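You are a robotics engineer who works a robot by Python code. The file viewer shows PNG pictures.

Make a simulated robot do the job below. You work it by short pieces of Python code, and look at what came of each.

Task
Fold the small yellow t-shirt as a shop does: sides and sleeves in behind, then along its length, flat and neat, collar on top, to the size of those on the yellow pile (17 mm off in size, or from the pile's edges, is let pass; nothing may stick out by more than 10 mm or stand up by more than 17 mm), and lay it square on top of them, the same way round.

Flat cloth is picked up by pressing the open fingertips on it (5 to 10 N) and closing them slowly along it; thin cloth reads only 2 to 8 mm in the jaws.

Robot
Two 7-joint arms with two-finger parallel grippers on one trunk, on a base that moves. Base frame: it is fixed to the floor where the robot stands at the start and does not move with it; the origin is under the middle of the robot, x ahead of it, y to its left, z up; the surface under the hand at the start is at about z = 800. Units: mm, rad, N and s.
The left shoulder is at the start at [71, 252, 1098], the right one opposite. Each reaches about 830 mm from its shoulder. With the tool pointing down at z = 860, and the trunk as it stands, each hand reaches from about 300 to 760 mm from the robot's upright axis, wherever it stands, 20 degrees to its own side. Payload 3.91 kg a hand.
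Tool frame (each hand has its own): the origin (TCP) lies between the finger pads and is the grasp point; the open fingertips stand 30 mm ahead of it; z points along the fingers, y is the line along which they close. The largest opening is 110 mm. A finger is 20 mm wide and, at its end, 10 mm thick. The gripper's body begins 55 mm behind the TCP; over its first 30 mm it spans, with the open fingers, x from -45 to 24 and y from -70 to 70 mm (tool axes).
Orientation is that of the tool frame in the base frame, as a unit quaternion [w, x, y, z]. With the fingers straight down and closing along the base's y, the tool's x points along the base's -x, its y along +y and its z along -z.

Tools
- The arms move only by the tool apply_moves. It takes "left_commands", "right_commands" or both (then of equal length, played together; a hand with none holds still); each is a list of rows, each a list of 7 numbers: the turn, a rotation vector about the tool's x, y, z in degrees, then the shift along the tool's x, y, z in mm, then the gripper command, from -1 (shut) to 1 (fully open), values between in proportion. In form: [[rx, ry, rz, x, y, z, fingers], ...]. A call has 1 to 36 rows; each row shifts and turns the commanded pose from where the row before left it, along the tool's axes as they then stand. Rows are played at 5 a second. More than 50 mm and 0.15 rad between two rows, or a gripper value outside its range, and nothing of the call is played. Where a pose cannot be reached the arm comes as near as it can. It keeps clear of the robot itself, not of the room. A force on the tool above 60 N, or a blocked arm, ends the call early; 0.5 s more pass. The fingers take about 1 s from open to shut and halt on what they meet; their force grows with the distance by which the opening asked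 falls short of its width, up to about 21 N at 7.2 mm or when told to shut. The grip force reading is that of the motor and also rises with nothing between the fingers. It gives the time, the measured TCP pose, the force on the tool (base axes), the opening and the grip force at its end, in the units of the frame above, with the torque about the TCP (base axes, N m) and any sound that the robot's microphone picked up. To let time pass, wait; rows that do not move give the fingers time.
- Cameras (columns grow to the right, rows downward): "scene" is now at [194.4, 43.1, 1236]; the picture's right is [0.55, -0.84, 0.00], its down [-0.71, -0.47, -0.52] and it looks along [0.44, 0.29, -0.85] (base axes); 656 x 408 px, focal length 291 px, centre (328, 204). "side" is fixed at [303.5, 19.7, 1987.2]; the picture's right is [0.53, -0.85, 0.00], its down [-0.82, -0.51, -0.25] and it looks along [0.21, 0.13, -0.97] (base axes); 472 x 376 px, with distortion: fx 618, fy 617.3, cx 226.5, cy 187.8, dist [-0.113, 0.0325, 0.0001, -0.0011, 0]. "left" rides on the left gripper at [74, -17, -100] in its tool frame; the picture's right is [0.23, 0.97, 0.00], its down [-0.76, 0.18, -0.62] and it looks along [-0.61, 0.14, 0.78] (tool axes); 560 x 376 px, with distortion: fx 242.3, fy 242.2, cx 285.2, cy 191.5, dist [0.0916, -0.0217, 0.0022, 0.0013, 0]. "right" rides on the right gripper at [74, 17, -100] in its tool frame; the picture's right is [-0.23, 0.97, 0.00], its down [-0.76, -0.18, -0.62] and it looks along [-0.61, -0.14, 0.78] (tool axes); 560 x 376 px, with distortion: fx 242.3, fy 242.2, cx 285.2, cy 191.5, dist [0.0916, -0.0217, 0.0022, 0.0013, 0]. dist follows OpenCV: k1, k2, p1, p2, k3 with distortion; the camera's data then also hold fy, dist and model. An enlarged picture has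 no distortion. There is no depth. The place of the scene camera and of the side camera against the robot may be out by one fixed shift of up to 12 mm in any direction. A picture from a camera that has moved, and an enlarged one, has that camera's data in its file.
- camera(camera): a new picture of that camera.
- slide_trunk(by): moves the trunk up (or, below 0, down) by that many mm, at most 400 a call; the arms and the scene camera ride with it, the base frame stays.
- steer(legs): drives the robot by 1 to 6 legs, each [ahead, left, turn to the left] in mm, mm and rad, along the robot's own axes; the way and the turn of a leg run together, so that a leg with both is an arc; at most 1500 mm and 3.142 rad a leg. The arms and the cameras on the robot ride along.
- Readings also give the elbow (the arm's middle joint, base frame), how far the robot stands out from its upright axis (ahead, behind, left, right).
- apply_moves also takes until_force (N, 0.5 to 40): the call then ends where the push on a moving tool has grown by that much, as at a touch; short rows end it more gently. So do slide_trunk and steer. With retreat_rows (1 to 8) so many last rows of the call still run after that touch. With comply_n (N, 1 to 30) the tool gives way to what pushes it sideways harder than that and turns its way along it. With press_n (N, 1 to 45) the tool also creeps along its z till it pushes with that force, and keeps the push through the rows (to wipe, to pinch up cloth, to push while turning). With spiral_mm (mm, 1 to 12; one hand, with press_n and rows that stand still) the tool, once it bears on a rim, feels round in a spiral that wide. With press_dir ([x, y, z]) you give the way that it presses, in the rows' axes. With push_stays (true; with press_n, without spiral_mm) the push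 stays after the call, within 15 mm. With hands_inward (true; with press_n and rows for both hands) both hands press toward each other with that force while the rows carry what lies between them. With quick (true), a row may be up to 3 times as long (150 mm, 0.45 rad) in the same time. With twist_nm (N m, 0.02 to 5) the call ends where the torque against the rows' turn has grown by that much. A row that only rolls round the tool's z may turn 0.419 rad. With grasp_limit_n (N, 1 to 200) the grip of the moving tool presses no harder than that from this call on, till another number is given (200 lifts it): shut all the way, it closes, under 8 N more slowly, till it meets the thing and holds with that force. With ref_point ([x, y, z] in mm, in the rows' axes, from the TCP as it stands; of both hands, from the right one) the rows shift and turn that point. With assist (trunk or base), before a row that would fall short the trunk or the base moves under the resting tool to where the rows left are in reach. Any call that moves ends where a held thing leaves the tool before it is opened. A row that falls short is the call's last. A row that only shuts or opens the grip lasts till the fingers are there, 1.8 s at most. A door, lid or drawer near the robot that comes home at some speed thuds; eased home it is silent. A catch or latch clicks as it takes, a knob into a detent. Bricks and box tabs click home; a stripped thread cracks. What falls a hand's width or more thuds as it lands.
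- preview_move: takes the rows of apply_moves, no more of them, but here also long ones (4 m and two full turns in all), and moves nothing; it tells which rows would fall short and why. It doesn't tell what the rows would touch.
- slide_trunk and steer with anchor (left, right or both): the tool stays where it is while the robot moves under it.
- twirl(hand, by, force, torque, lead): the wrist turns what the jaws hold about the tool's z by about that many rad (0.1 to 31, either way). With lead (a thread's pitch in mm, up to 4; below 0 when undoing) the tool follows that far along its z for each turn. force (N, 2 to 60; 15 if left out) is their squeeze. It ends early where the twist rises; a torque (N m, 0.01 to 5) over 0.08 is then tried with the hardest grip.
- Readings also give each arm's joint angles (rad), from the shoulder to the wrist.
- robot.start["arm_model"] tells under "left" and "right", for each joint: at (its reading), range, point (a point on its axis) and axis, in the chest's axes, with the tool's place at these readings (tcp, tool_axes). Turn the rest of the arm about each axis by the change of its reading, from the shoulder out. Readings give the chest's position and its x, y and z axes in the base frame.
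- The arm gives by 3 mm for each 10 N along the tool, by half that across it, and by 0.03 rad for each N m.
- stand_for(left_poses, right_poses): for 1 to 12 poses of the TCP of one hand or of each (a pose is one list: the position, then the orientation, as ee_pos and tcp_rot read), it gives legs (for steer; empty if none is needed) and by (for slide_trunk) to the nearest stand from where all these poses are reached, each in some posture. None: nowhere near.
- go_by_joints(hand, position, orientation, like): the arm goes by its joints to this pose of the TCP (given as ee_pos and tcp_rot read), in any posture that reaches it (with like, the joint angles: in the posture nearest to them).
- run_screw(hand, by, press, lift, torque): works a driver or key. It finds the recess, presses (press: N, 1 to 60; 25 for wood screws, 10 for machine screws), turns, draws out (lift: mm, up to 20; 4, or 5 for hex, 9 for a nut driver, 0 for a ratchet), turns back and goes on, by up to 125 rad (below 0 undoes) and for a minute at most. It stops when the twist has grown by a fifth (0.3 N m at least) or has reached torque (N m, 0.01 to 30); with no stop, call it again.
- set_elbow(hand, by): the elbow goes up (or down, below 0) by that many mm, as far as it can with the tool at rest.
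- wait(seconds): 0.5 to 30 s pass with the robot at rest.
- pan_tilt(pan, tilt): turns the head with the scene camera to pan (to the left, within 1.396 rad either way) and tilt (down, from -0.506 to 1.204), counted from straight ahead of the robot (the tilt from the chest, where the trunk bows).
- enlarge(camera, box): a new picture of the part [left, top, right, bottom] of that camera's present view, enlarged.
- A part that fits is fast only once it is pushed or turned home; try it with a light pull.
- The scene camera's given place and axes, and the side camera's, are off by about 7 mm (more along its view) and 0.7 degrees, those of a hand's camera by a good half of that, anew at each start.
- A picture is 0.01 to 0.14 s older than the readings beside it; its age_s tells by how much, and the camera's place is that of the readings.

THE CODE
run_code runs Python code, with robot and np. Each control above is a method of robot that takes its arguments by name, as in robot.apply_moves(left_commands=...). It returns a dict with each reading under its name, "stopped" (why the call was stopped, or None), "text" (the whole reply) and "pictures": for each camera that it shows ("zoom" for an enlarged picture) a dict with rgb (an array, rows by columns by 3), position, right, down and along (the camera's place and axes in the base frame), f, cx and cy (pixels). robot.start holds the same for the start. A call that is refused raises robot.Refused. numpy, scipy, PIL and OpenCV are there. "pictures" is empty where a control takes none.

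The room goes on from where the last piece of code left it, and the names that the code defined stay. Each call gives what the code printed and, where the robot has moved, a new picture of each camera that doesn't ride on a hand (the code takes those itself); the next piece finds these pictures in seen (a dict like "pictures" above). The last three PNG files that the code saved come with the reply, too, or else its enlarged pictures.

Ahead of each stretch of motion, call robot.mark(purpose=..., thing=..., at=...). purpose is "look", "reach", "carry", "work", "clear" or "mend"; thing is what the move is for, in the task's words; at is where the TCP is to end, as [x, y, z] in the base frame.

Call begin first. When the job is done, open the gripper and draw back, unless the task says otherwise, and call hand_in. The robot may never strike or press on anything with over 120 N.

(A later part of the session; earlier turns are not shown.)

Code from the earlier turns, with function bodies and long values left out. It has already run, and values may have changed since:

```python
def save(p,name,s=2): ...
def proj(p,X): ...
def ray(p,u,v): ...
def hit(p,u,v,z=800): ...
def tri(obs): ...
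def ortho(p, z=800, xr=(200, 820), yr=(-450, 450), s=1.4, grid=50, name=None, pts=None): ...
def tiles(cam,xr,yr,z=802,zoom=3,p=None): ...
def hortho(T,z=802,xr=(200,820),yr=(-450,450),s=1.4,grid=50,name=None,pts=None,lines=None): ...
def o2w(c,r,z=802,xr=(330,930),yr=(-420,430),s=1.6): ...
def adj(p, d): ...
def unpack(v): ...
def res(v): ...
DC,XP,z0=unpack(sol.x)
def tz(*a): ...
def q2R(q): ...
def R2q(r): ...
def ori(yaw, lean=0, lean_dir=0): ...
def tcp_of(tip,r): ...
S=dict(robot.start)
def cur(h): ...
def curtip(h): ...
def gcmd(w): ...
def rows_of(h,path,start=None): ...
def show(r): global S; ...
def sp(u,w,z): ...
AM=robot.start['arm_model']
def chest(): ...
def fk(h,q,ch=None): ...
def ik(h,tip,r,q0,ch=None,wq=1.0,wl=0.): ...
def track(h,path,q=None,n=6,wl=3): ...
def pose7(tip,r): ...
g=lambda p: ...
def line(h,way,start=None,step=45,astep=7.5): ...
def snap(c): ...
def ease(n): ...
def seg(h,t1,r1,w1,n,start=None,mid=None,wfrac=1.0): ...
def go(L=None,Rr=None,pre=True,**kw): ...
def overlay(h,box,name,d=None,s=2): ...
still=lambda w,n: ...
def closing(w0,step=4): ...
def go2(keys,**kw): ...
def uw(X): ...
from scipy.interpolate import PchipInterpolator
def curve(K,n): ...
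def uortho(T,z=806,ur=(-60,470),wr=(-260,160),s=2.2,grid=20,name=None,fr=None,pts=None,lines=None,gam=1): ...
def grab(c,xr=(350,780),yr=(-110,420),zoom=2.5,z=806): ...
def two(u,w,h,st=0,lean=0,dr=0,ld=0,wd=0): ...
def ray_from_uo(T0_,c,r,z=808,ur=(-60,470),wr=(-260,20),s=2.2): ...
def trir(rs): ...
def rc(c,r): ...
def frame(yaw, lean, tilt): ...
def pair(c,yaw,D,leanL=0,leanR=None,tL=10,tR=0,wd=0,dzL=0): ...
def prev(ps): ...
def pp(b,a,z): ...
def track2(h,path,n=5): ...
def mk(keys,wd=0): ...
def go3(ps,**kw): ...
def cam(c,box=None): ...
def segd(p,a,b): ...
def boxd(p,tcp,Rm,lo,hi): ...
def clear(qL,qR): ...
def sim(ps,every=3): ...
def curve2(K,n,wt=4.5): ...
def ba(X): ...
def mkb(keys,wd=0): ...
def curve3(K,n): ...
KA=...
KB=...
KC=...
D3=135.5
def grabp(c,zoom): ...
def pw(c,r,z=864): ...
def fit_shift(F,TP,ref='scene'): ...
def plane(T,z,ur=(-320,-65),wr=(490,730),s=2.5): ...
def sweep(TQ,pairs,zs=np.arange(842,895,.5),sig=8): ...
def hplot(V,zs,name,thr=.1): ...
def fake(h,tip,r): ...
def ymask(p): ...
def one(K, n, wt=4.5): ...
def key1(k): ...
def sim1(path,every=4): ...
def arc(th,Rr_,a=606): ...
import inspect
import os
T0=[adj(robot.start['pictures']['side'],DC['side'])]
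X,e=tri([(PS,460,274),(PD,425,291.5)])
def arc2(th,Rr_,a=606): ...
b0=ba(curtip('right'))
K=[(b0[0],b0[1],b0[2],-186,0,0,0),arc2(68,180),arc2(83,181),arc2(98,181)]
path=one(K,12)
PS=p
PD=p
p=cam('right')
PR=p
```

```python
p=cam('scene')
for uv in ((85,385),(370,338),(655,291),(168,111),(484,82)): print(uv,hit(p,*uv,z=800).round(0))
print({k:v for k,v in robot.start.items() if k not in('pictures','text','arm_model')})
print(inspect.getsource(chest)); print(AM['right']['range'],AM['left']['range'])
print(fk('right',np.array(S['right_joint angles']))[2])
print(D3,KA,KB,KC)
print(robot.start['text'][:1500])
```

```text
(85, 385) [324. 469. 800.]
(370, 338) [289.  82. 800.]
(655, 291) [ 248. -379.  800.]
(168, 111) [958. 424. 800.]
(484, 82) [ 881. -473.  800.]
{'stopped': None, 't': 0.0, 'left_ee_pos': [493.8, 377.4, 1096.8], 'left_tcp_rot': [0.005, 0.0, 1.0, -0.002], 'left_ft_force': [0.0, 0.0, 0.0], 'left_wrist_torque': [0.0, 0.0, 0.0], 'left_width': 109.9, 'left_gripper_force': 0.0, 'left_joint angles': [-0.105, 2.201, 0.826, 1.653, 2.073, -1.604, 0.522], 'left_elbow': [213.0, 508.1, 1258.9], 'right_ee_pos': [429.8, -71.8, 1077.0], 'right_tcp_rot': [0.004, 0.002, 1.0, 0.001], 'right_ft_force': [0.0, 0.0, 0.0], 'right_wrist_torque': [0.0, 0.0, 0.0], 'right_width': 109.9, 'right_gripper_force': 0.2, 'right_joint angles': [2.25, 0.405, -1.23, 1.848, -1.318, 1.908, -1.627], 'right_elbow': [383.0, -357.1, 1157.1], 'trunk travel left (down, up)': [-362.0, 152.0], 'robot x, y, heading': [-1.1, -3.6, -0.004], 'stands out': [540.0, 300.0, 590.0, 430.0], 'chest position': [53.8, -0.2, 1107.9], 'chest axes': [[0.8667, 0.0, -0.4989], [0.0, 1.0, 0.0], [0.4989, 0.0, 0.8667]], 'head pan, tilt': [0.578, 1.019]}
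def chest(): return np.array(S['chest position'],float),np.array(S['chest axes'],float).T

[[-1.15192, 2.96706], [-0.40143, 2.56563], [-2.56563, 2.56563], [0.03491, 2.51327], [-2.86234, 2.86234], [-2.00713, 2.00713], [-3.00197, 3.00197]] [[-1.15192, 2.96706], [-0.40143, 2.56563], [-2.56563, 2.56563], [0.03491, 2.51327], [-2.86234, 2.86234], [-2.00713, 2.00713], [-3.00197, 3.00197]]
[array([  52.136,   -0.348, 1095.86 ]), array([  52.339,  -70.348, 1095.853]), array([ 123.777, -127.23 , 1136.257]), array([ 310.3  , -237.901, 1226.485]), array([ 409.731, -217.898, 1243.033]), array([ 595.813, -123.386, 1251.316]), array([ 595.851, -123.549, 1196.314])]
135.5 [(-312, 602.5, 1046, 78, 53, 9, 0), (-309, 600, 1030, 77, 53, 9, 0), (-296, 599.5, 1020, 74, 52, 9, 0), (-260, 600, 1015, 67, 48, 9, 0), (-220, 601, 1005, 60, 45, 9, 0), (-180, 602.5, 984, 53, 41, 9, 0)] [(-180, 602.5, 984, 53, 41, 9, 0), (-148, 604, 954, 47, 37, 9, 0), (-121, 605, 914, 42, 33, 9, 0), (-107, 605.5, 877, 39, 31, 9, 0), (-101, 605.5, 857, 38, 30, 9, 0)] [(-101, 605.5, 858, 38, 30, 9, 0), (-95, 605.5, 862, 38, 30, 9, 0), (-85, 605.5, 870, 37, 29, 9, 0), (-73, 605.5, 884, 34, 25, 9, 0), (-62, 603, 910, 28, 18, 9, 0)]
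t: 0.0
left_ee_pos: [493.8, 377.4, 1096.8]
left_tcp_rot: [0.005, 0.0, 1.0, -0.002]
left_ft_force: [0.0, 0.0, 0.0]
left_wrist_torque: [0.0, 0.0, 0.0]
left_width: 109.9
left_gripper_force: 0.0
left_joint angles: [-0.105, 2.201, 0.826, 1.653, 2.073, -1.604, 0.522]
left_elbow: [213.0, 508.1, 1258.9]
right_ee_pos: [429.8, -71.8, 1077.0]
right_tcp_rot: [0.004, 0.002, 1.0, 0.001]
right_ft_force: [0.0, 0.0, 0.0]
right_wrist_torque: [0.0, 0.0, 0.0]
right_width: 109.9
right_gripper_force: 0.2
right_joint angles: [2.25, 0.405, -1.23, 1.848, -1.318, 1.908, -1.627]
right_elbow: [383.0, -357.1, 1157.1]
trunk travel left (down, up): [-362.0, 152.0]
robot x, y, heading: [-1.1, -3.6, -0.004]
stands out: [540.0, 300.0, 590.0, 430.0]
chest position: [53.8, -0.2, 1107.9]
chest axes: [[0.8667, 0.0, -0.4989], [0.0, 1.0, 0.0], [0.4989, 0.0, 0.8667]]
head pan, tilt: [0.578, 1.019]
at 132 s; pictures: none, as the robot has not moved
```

```python
b0=ba(curtip('right'))
K=[(b0[0],b0[1],b0[2],-186,0,0,0),arc2(115,182),arc2(135,183),arc2(155,184)]
path=one(K,14)
Lp=seg('left',[440,320,1000],ori(-6),30,14)
sim(list(zip(Lp,path)),4)
robot.mark(purpose='mend',thing='small yellow t-shirt: open the collar half out face-down to refold the sleeves',at=[float(x) for x in tcp_of(path[-1][0],path[-1][1])])
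r=go(Lp,path)
print(ba(curtip('right')))
p=cam('scene',[280,80,500,220]);save(g(p),'a.png',2);PS=p
p=cam('side',[272,135,472,346]);save(p,'b.png',2);PD=p
p=cam('right');save(g(p),'c.png',2);PR=p
```

```text
3 [479. 188. 978.] [ 601.  -79. 1021.] camL,camR,wall,elbow 262 290 207 [ 326. -218. 1217.] err 0.0 0.0 qR [ 2.55  0.55 -1.94  1.17 -1.17  1.61  0.66]
7 [461. 249. 988.] [606. -27. 990.] camL,camR,wall,elbow 274 297 236 [ 345. -192. 1202.] err 0.0 0.0 qR [ 2.47  0.46 -1.9   1.17 -1.2   1.56  0.76]
11 [445. 303. 997.] [610.   8. 948.] camL,camR,wall,elbow 296 314 257 [ 360. -172. 1180.] err 0.0 0.0 qR [ 2.39  0.4  -1.89  1.16 -1.24  1.5   0.82]
13 [ 440.  320. 1000.] [611.  18. 931.] camL,camR,wall,elbow 305 322 263 [ 364. -166. 1170.] err 0.0 0.0 qR [ 2.36  0.38 -1.88  1.16 -1.26  1.48  0.84]
t 135.0 stopped None
left tip [440.2 319.9 999.4] F [0.4, 0.1, 0.0] w 30.2 gf 0.0 q [2.679, 0.583, -1.913, 1.892, 2.028, -1.428, 1.086] elbow [301.0, 594.1, 1248.9]
right tip [611.2  19.1 930.9] F [-0.3, -0.4, -0.2] w 2.2 gf 21.3 q [2.419, 0.356, -2.004, 1.155, -1.154, 1.414, 0.805] elbow [360.9, -160.0, 1185.7]
[ 82.9 605.8 930.9]
at 135 s; pictures: scene, side, a.png, b.png, c.png
```

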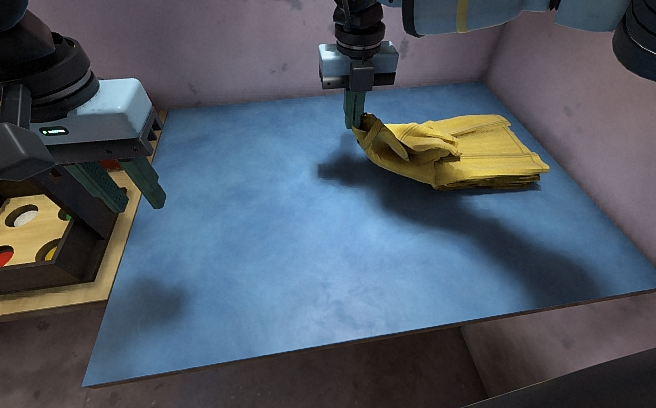

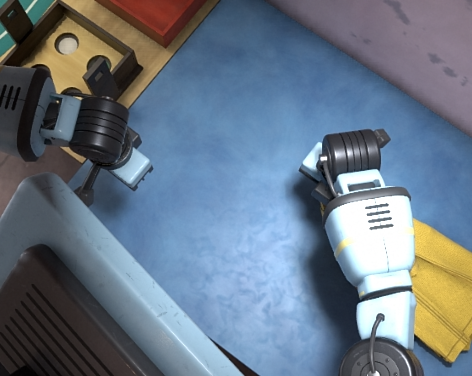

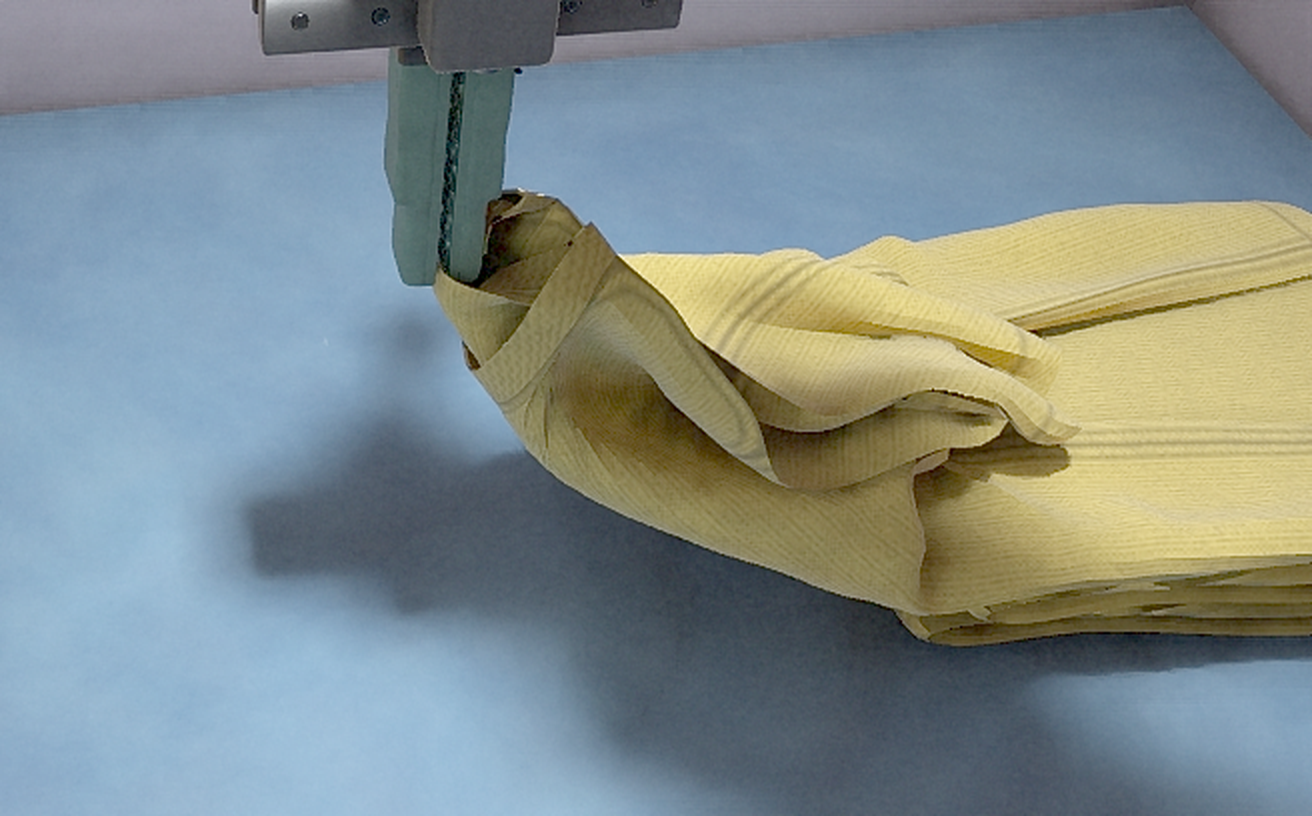

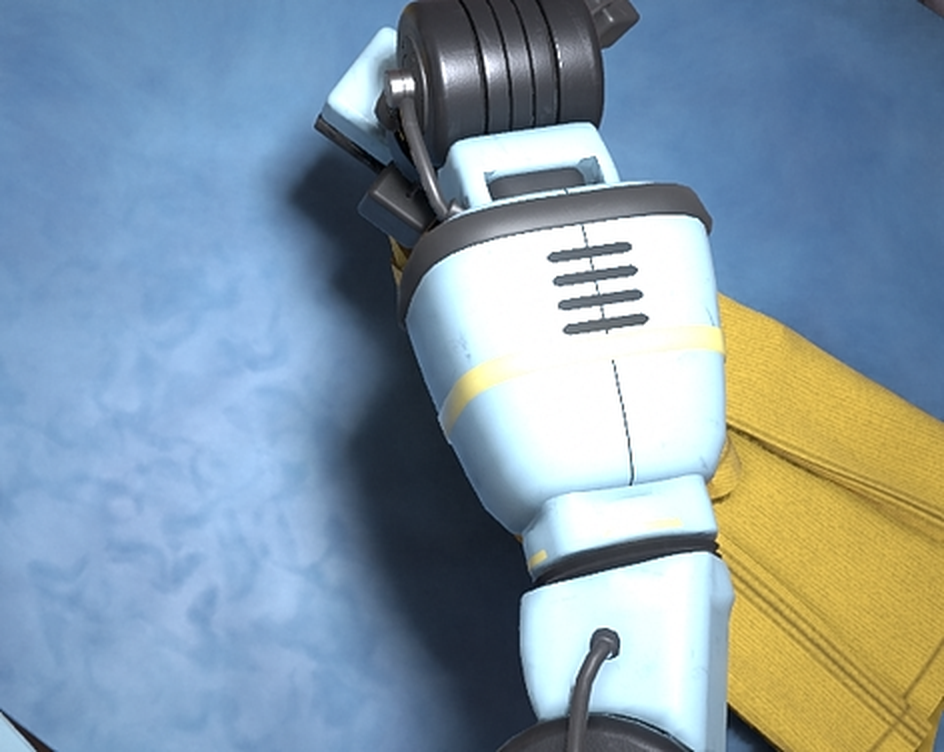

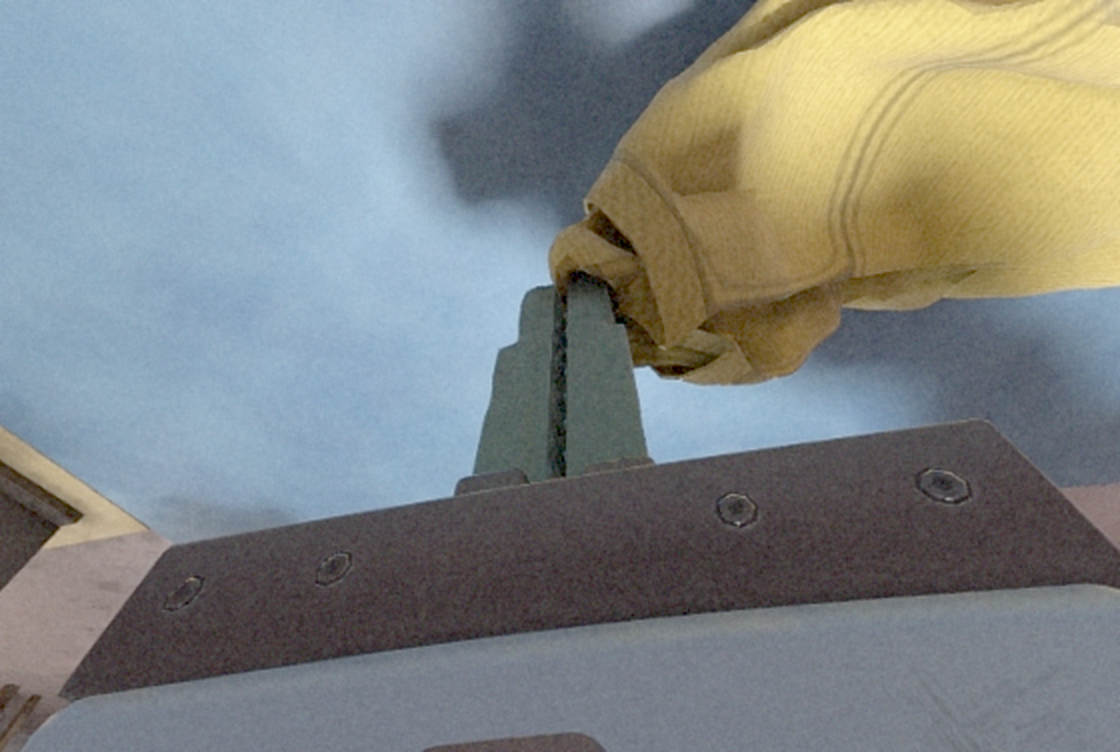

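```python
def keyp(K,n,wt=4.5):
    # keys: x,y,z,yaw,lean,lean_dir,width
    K=np.array(K,float);dd=np.diff(K,axis=0)
    d=np.r_[0,np.cumsum(np.maximum(np.linalg.norm(dd[:,:3],axis=1),wt*np.hypot(dd[:,3],dd[:,4])))];f=PchipInterpolator(d/d[-1],K,axis=0)
    a=np.linspace(0,1,n+1)[1:];return [(k[:3],ori(k[3],k[4],k[5]),k[6]) for k in f(.6*a+.4*(3*a*a-2*a**3))]
t=curtip('right')
path=keyp([(*t,-186,0,0,0),(600,55,1020,-195,0,0,0),(575,90,1120,-235,0,0,0),(555,110,1175,-306,0,0,0)],24,wt=3)
sim1(path)
robot.mark(purpose='mend',thing='small yellow t-shirt: lift it off the pile to spread it out again',at=[float(x) for x in tcp_of(path[-1][0],path[-1][1])])
r=go(None,path)
r=show(robot.pan_tilt(pan=-0.1,tilt=0.68))
p=cam('scene');save(g(p),'a.png',2);PS=p
p=cam('left');save(g(p),'b.png',2);PL=p
p=cam('right');save(g(p),'c.png',2);PR=p
```

```text
3 [103.8 598.  983.2] 283 303 284 [ 359. -145. 1205.] err 0.0 [ 2.47  0.31 -1.93  1.12 -1.15  1.53  0.9 ]
7 [ 128.1  583.3 1051.8] 268 287 306 [ 352. -122. 1235.] err 0.0 [ 2.56  0.24 -1.88  1.04 -1.09  1.65  1.15]
11 [ 149.4  562.7 1119.2] 248 269 333 [ 337.  -94. 1269.] err 0.0 [ 2.67  0.16 -1.88  0.93 -1.    1.75  1.69]
15 [ 159.8  550.9 1151.2] 229 249 349 [ 328.  -77. 1285.] err 0.0 [ 2.72  0.11 -1.9   0.86 -0.94  1.8   2.17]
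19 [ 165.9  543.2 1170.1] 213 225 360 [ 321.  -65. 1295.] err 0.0 [ 2.76  0.07 -1.94  0.82 -0.88  1.82  2.59]
23 [ 167.4  540.5 1175. ] 212 204 365 [ 315.  -60. 1302.] err 0.0 [ 2.8   0.05 -2.01  0.81 -0.81  1.81  2.89]
t 140.3 stopped None
left tip [440.2 320.  999.4] F [0.0, 0.2, 0.0] w 30.2 gf 0.1 q [2.677, 0.583, -1.915, 1.892, 2.026, -1.428, 1.086] elbow [300.9, 594.0, 1250.0]
right tip [ 555.1  111.1 1174.3] F [-0.2, -0.1, -0.5] w 2.4 gf 21.0 q [2.845, 0.03, -2.138, 0.817, -0.698, 1.763, 2.852] elbow [306.9, -54.1, 1312.1]
t 141.5 stopped None
left tip [440.2 320.  999.4] F [-0.1, 0.4, -0.1] w 30.2 gf 0.0 q [2.677, 0.583, -1.915, 1.892, 2.026, -1.428, 1.086] elbow [300.9, 594.0, 1250.0]
right tip [ 555.   111.2 1174.3] F [-0.3, -0.1, -0.5] w 2.4 gf 20.6 q [2.845, 0.03, -2.136, 0.817, -0.698, 1.763, 2.85] elbow [306.9, -54.1, 1312.1]
at 141 s; pictures: scene, side, a.png, b.png, c.png
```

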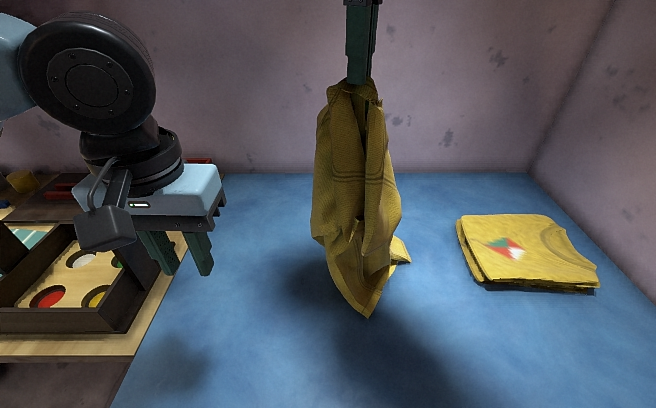

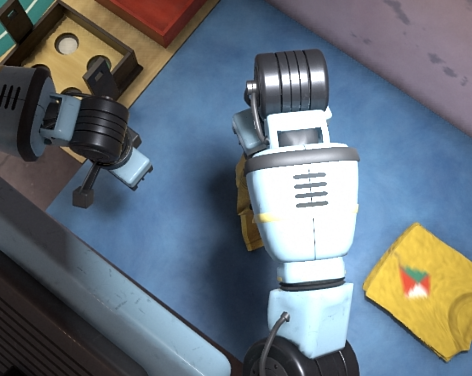

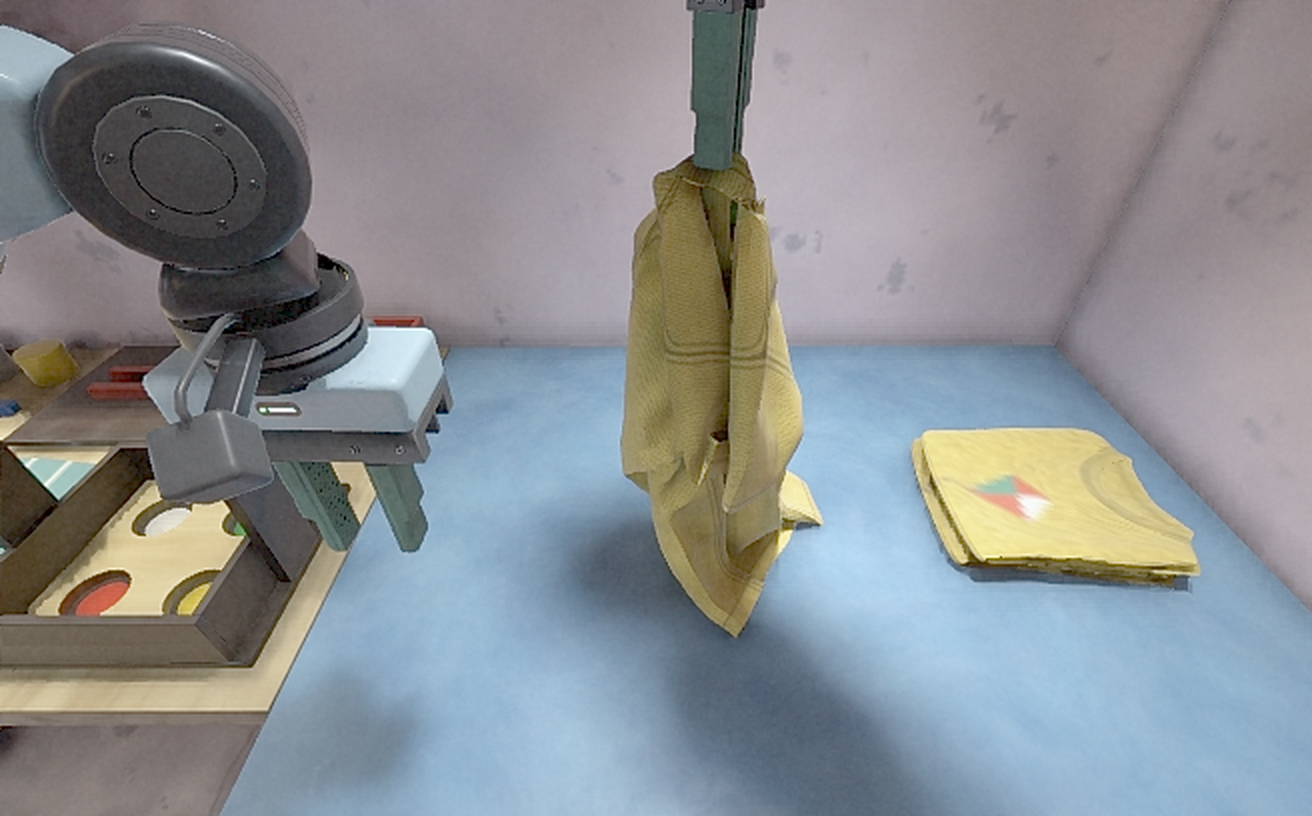

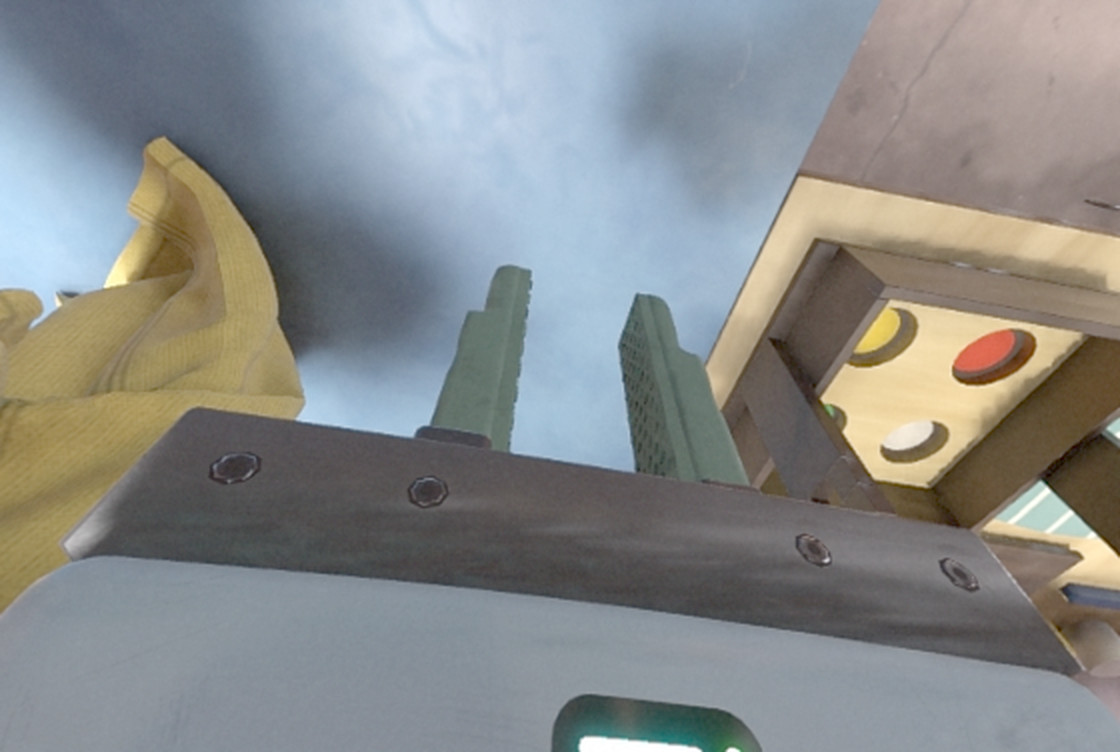

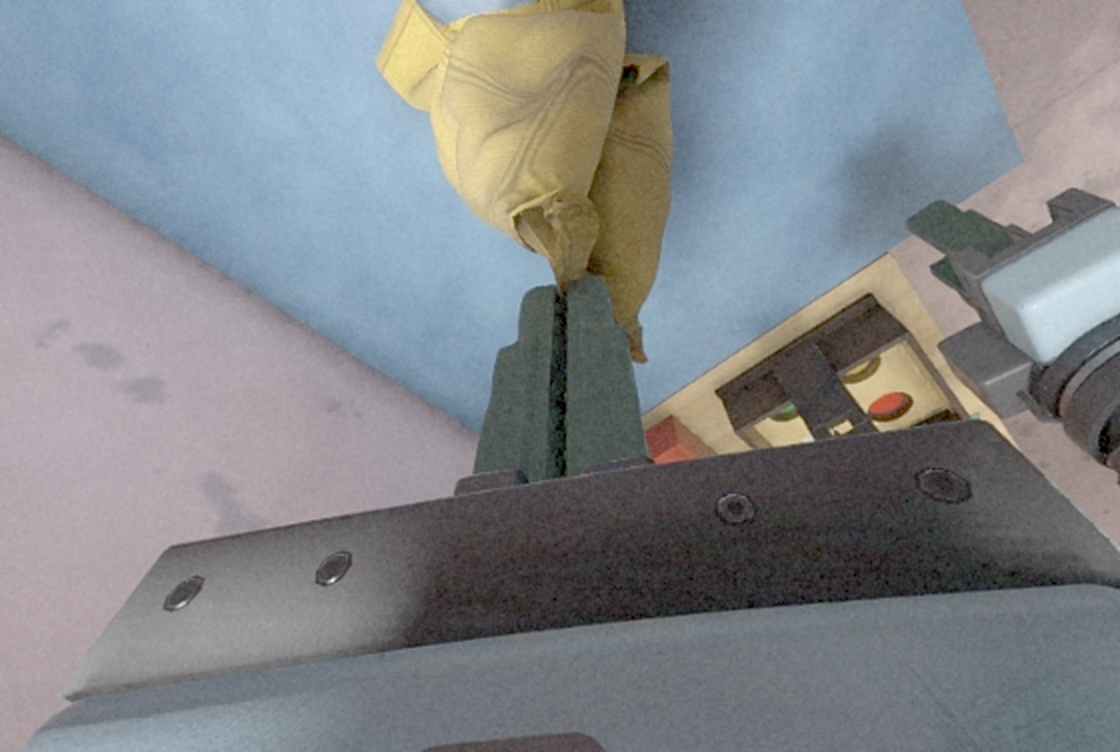

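```python
p=cam('scene',[270,70,440,200]);save(g(p),'a.png',2);PS=p
p=cam('scene',[270,170,440,330]);save(g(p),'b.png',2);PS2=p
p=cam('right',[170,0,400,190]);save(g(p),'c.png',2);PR=p
print(PS['position'],PR['position'])
```

```text
[ 208.886  176.658 1273.27 ] [ 496.782   61.5   1303.509]
at 141 s; pictures: a.png, b.png, c.png
```

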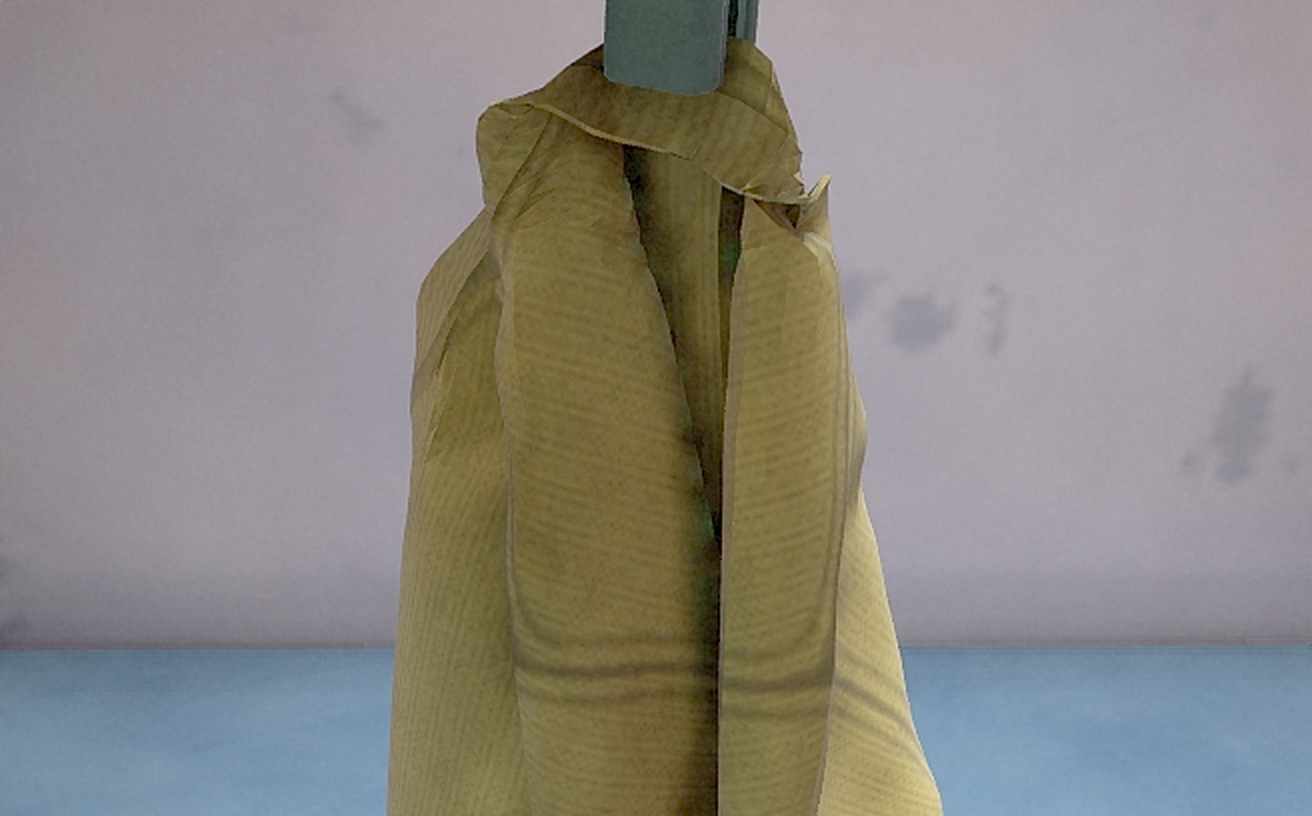

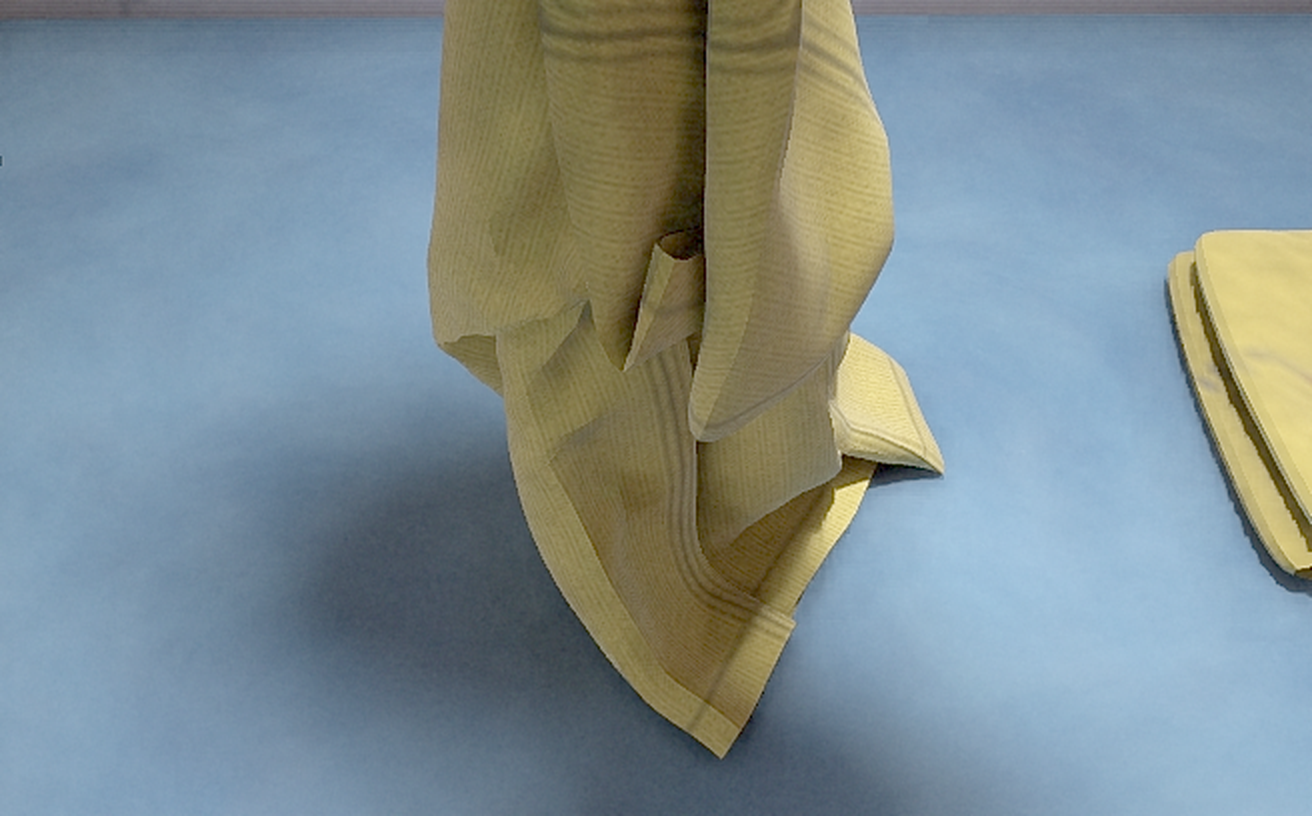

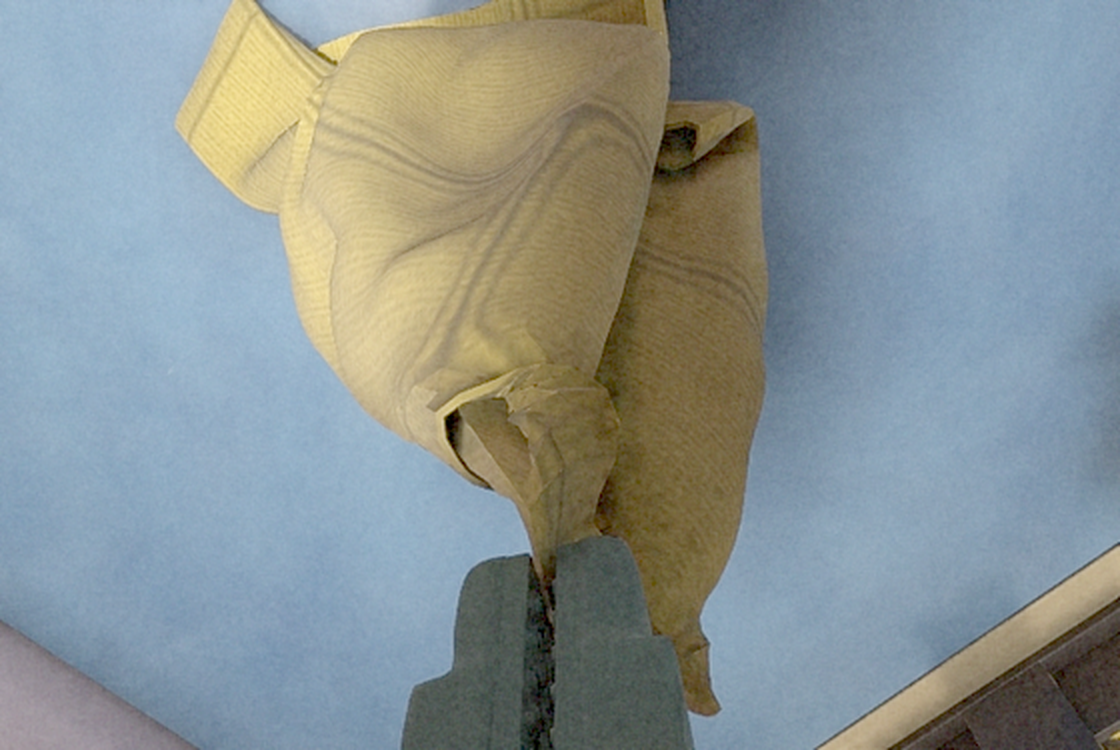

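```python
def epi(p,u,v,q,zs): 
    return [(z,hit(p,u,v,z).round(0),(2*proj(q,hit(p,u,v,z))).round(0)) for z in zs]
print('L shoulder',tri([(PS,516/2,650/2),(PR,764/2,303/2)]))
print('L neckseam',tri([(PS,493/2,215/2),(PR,703/2,620/2)]))
print('L collar tip',tri([(PS,483/2,115/2),(PR,715/2,712/2)]))
print('L sleeve bottom',tri([(PS2,625/2,372/2),(PR,750/2,108/2)]))
for e in epi(PS,600/2,668/2,PR,range(1035,1085,8)): print('seam mid',e)
for e in epi(PS,700/2,660/2,PR,range(1035,1085,8)): print('seam inner',e)
for e in epi(PS,835/2,665/2,PR,range(1025,1085,8)): print('R shoulder',e)
p=cam('side',[200,130,330,270]);save(p,'a.png',2)
```

```text
L shoulder (array([ 514.889,  139.442, 1069.726]), [7.2374604973196845, 7.237460497319602])
L neckseam (array([ 552.649,  144.9  , 1145.328]), [2.9443327781326962, 2.944332778132695])
L collar tip (array([ 556.85 ,  148.14 , 1163.789]), [0.8843115181495034, 0.8843115181496162])
L sleeve bottom (array([488.363, 122.81 , 972.14 ]), [2.5724092837003725, 2.572409283700344])
seam mid (1035, array([ 564.,  122., 1035.]), array([573., 394.]))
seam mid (1043, array([ 552.,  123., 1043.]), array([610., 374.]))
seam mid (1051, array([ 540.,  125., 1051.]), array([649., 353.]))
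seam mid (1059, array([ 528.,  127., 1059.]), array([693., 329.]))
seam mid (1067, array([ 516.,  129., 1067.]), array([740., 302.]))
seam mid (1075, array([ 504.,  131., 1075.]), array([793., 273.]))
seam mid (1083, array([ 492.,  133., 1083.]), array([852., 240.]))
seam inner (1035, array([ 565.,   98., 1035.]), array([501., 337.]))
seam inner (1043, array([ 553.,  100., 1043.]), array([537., 315.]))
seam inner (1051, array([ 541.,  103., 1051.]), array([578., 292.]))
seam inner (1059, array([ 529.,  106., 1059.]), array([622., 267.]))
seam inner (1067, array([ 517.,  108., 1067.]), array([671., 238.]))
seam inner (1075, array([ 505.,  111., 1075.]), array([725., 207.]))
seam inner (1083, array([ 493.,  114., 1083.]), array([785., 173.]))
R shoulder (1025, array([ 575.,   62., 1025.]), array([370., 259.]))
R shoulder (1033, array([ 563.,   65., 1033.]), array([404., 238.]))
R shoulder (1041, array([ 551.,   69., 1041.]), array([442., 215.]))
R shoulder (1049, array([ 539.,   73., 1049.]), array([483., 190.]))
R shoulder (1057, array([ 528.,   77., 1057.]), array([528., 162.]))
R shoulder (1065, array([ 516.,   80., 1065.]), array([577., 131.]))
R shoulder (1073, array([ 504.,   84., 1073.]), array([632.,  98.]))
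R shoulder (1081, array([ 492.,   88., 1081.]), array([693.,  60.]))
at 141 s; pictures: a.png
```

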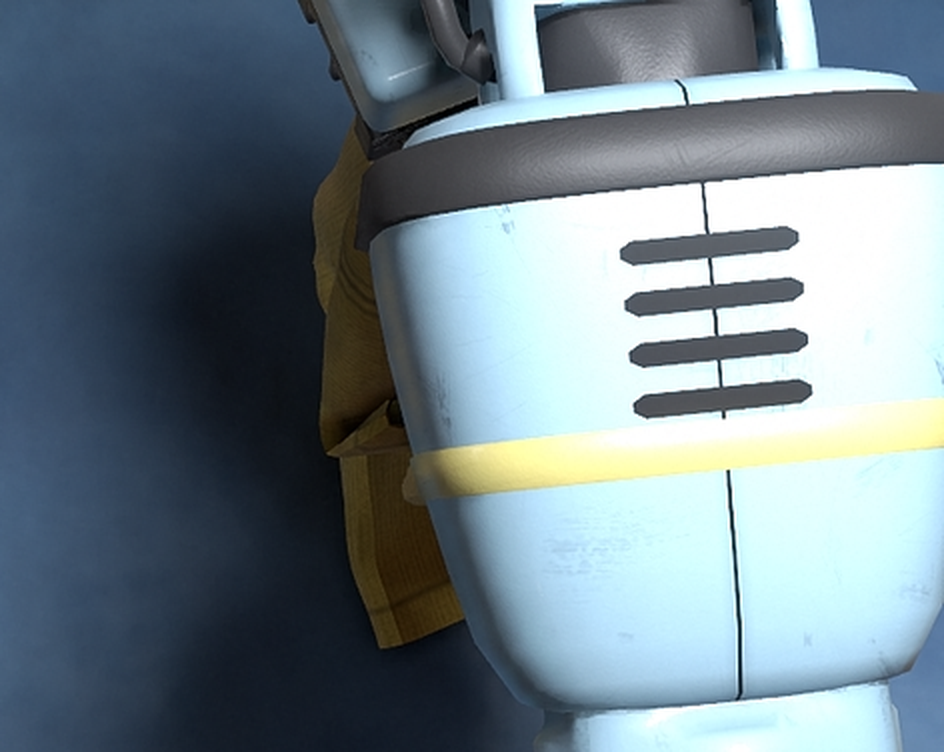

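```python
PD=cam('side',[228,150,288,250]);save(g(PD),'a.png',2)
for uv in ((345,255),(352,290),(376,312),(325,335),(330,455),(315,205),(318,275)):
    print(uv,[hit(p,uv[0]/2,uv[1]/2,z).round(0) for z in (972,1020,1062,1100)])
print([hit(PS,516/2,645/2,z).round(0) for z in (1050,1056,1062,1068)])
print('body left silhouette',[hit(PS,400/2,600/2,z).round(0) for z in (1020,1035,1050,1065)])
```

```text
(345, 255) [array([545., 155., 972.]), array([ 533.,  149., 1020.]), array([ 523.,  144., 1062.]), array([ 514.,  139., 1100.])]
(352, 290) [array([536., 147., 972.]), array([ 525.,  141., 1020.]), array([ 515.,  136., 1062.]), array([ 506.,  132., 1100.])]
(376, 312) [array([534., 137., 972.]), array([ 523.,  132., 1020.]), array([ 513.,  127., 1062.]), array([ 504.,  123., 1100.])]
(325, 335) [array([519., 147., 972.]), array([ 508.,  141., 1020.]), array([ 499.,  136., 1062.]), array([ 491.,  131., 1100.])]
(330, 455) [array([486., 125., 972.]), array([ 478.,  120., 1020.]), array([ 470.,  116., 1062.]), array([ 463.,  112., 1100.])]
(315, 205) [array([554., 172., 972.]), array([ 542.,  165., 1020.]), array([ 531.,  159., 1062.]), array([ 522.,  154., 1100.])]
(318, 275) [array([534., 159., 972.]), array([ 523.,  153., 1020.]), array([ 514.,  147., 1062.]), array([ 505.,  142., 1100.])]
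[array([ 552.,  143., 1050.]), array([ 543.,  143., 1056.]), array([ 534.,  144., 1062.]), array([ 525.,  145., 1068.])]
body left silhouette [array([ 623.,  166., 1020.]), array([ 598.,  167., 1035.]), array([ 574.,  168., 1050.]), array([ 549.,  168., 1065.])]
at 141 s; pictures: a.png
```

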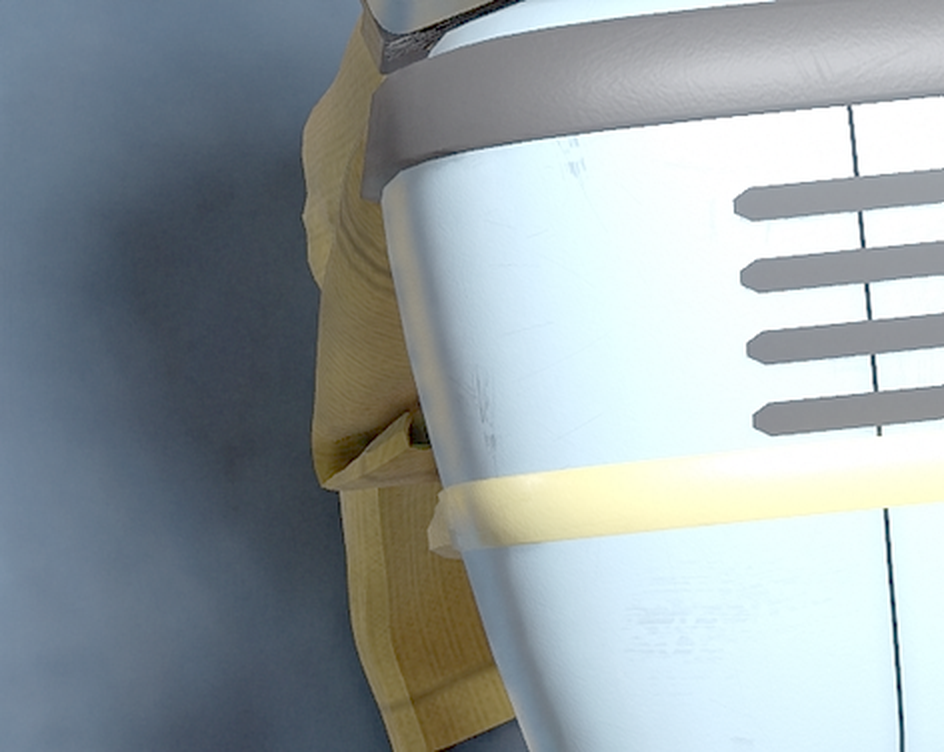

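```python
def simh(h,path,every=4):
    q=np.array(S[h+'_joint angles']);o='right' if h=='left' else 'left';qo=np.array(S[o+'_joint angles'])
    for i,b in enumerate(path):
        q,e=ik(h,b[0],b[1],q,wl=.5)
        if i%every==every-1 or i==len(path)-1: print(i,np.round(b[0]),*(clear(q,qo) if h=='left' else clear(qo,q))[:3],'el',fk(h,q)[2][3].round(0),'err %.1f'%e,q.round(2))
G=np.array([522,121,1060.]);rG=ori(-95,65,85);zG=rG.apply([0,0,1]);print(zG,rG.apply([1,0,0]))
pre=G-65*zG
path=seg('left',pre,rG,40,18,mid=[480,290,1050])
simh('left',path)
print(robot.preview_move(left_commands=rows_of('left',path+[(G,rG,40)]))['text'])
```

```text
[-0.079 -0.903 -0.423] [ 0.037  0.421 -0.906]
3 [ 454.  307. 1017.] 229 227 370 el [ 297.  626. 1214.] err 0.0 [ 2.55  0.7  -1.71  1.95  1.9  -1.38  0.88]
7 [ 476.  279. 1041.] 246 245 370 el [ 292.  651. 1175.] err 0.0 [ 2.4   0.79 -1.54  1.95  1.87 -1.19  0.47]
11 [ 500.  238. 1064.] 244 241 370 el [ 306.  647. 1130.] err 0.0 [ 2.2   0.78 -1.36  1.84  1.99 -1.02 -0.09]
15 [ 520.  195. 1082.] 229 222 370 el [ 335.  609. 1085.] err 0.0 [ 2.01  0.63 -1.18  1.62  2.15 -1.04 -0.62]
17 [ 527.  180. 1087.] 224 215 370 el [ 346.  587. 1070.] err 0.0 [ 1.96  0.56 -1.11  1.53  2.19 -1.09 -0.79]
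every row is in reach
at 141 s; pictures: scene, side
```

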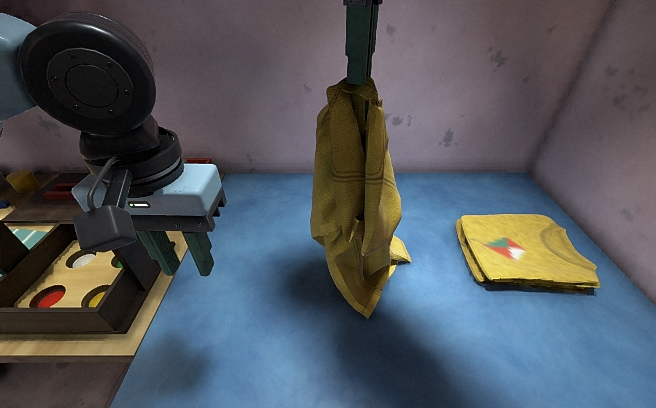

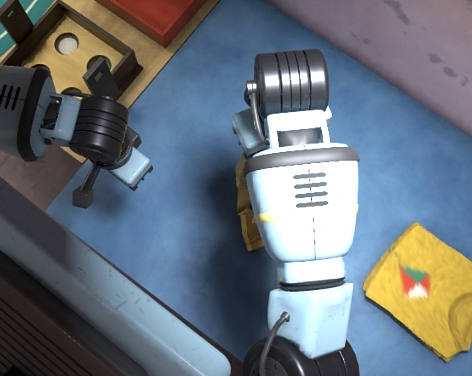

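```python
robot.mark(purpose='mend',thing='small yellow t-shirt: take its left shoulder',at=[float(x) for x in tcp_of(G,rG)])
r=go(path,None)
PL=cam('left');save(g(PL),'a.png',2)
PS=cam('scene',[230,70,440,240]);save(g(PS),'b.png',2)
```

```text
t 145.5 stopped None
left tip [ 527.   179.1 1087.3] F [-0.1, 0.2, -0.3] w 39.4 gf 0.1 q [2.054, 0.588, -1.274, 1.525, 2.33, -1.011, -0.869] elbow [342.1, 596.1, 1098.1]
right tip [ 554.9  111.2 1174.2] F [-0.1, 0.1, -0.4] w 2.4 gf 21.1 q [2.84, 0.033, -2.138, 0.827, -0.7, 1.754, 2.854] elbow [307.1, -55.0, 1315.0]
at 146 s; pictures: scene, side, a.png, b.png
```

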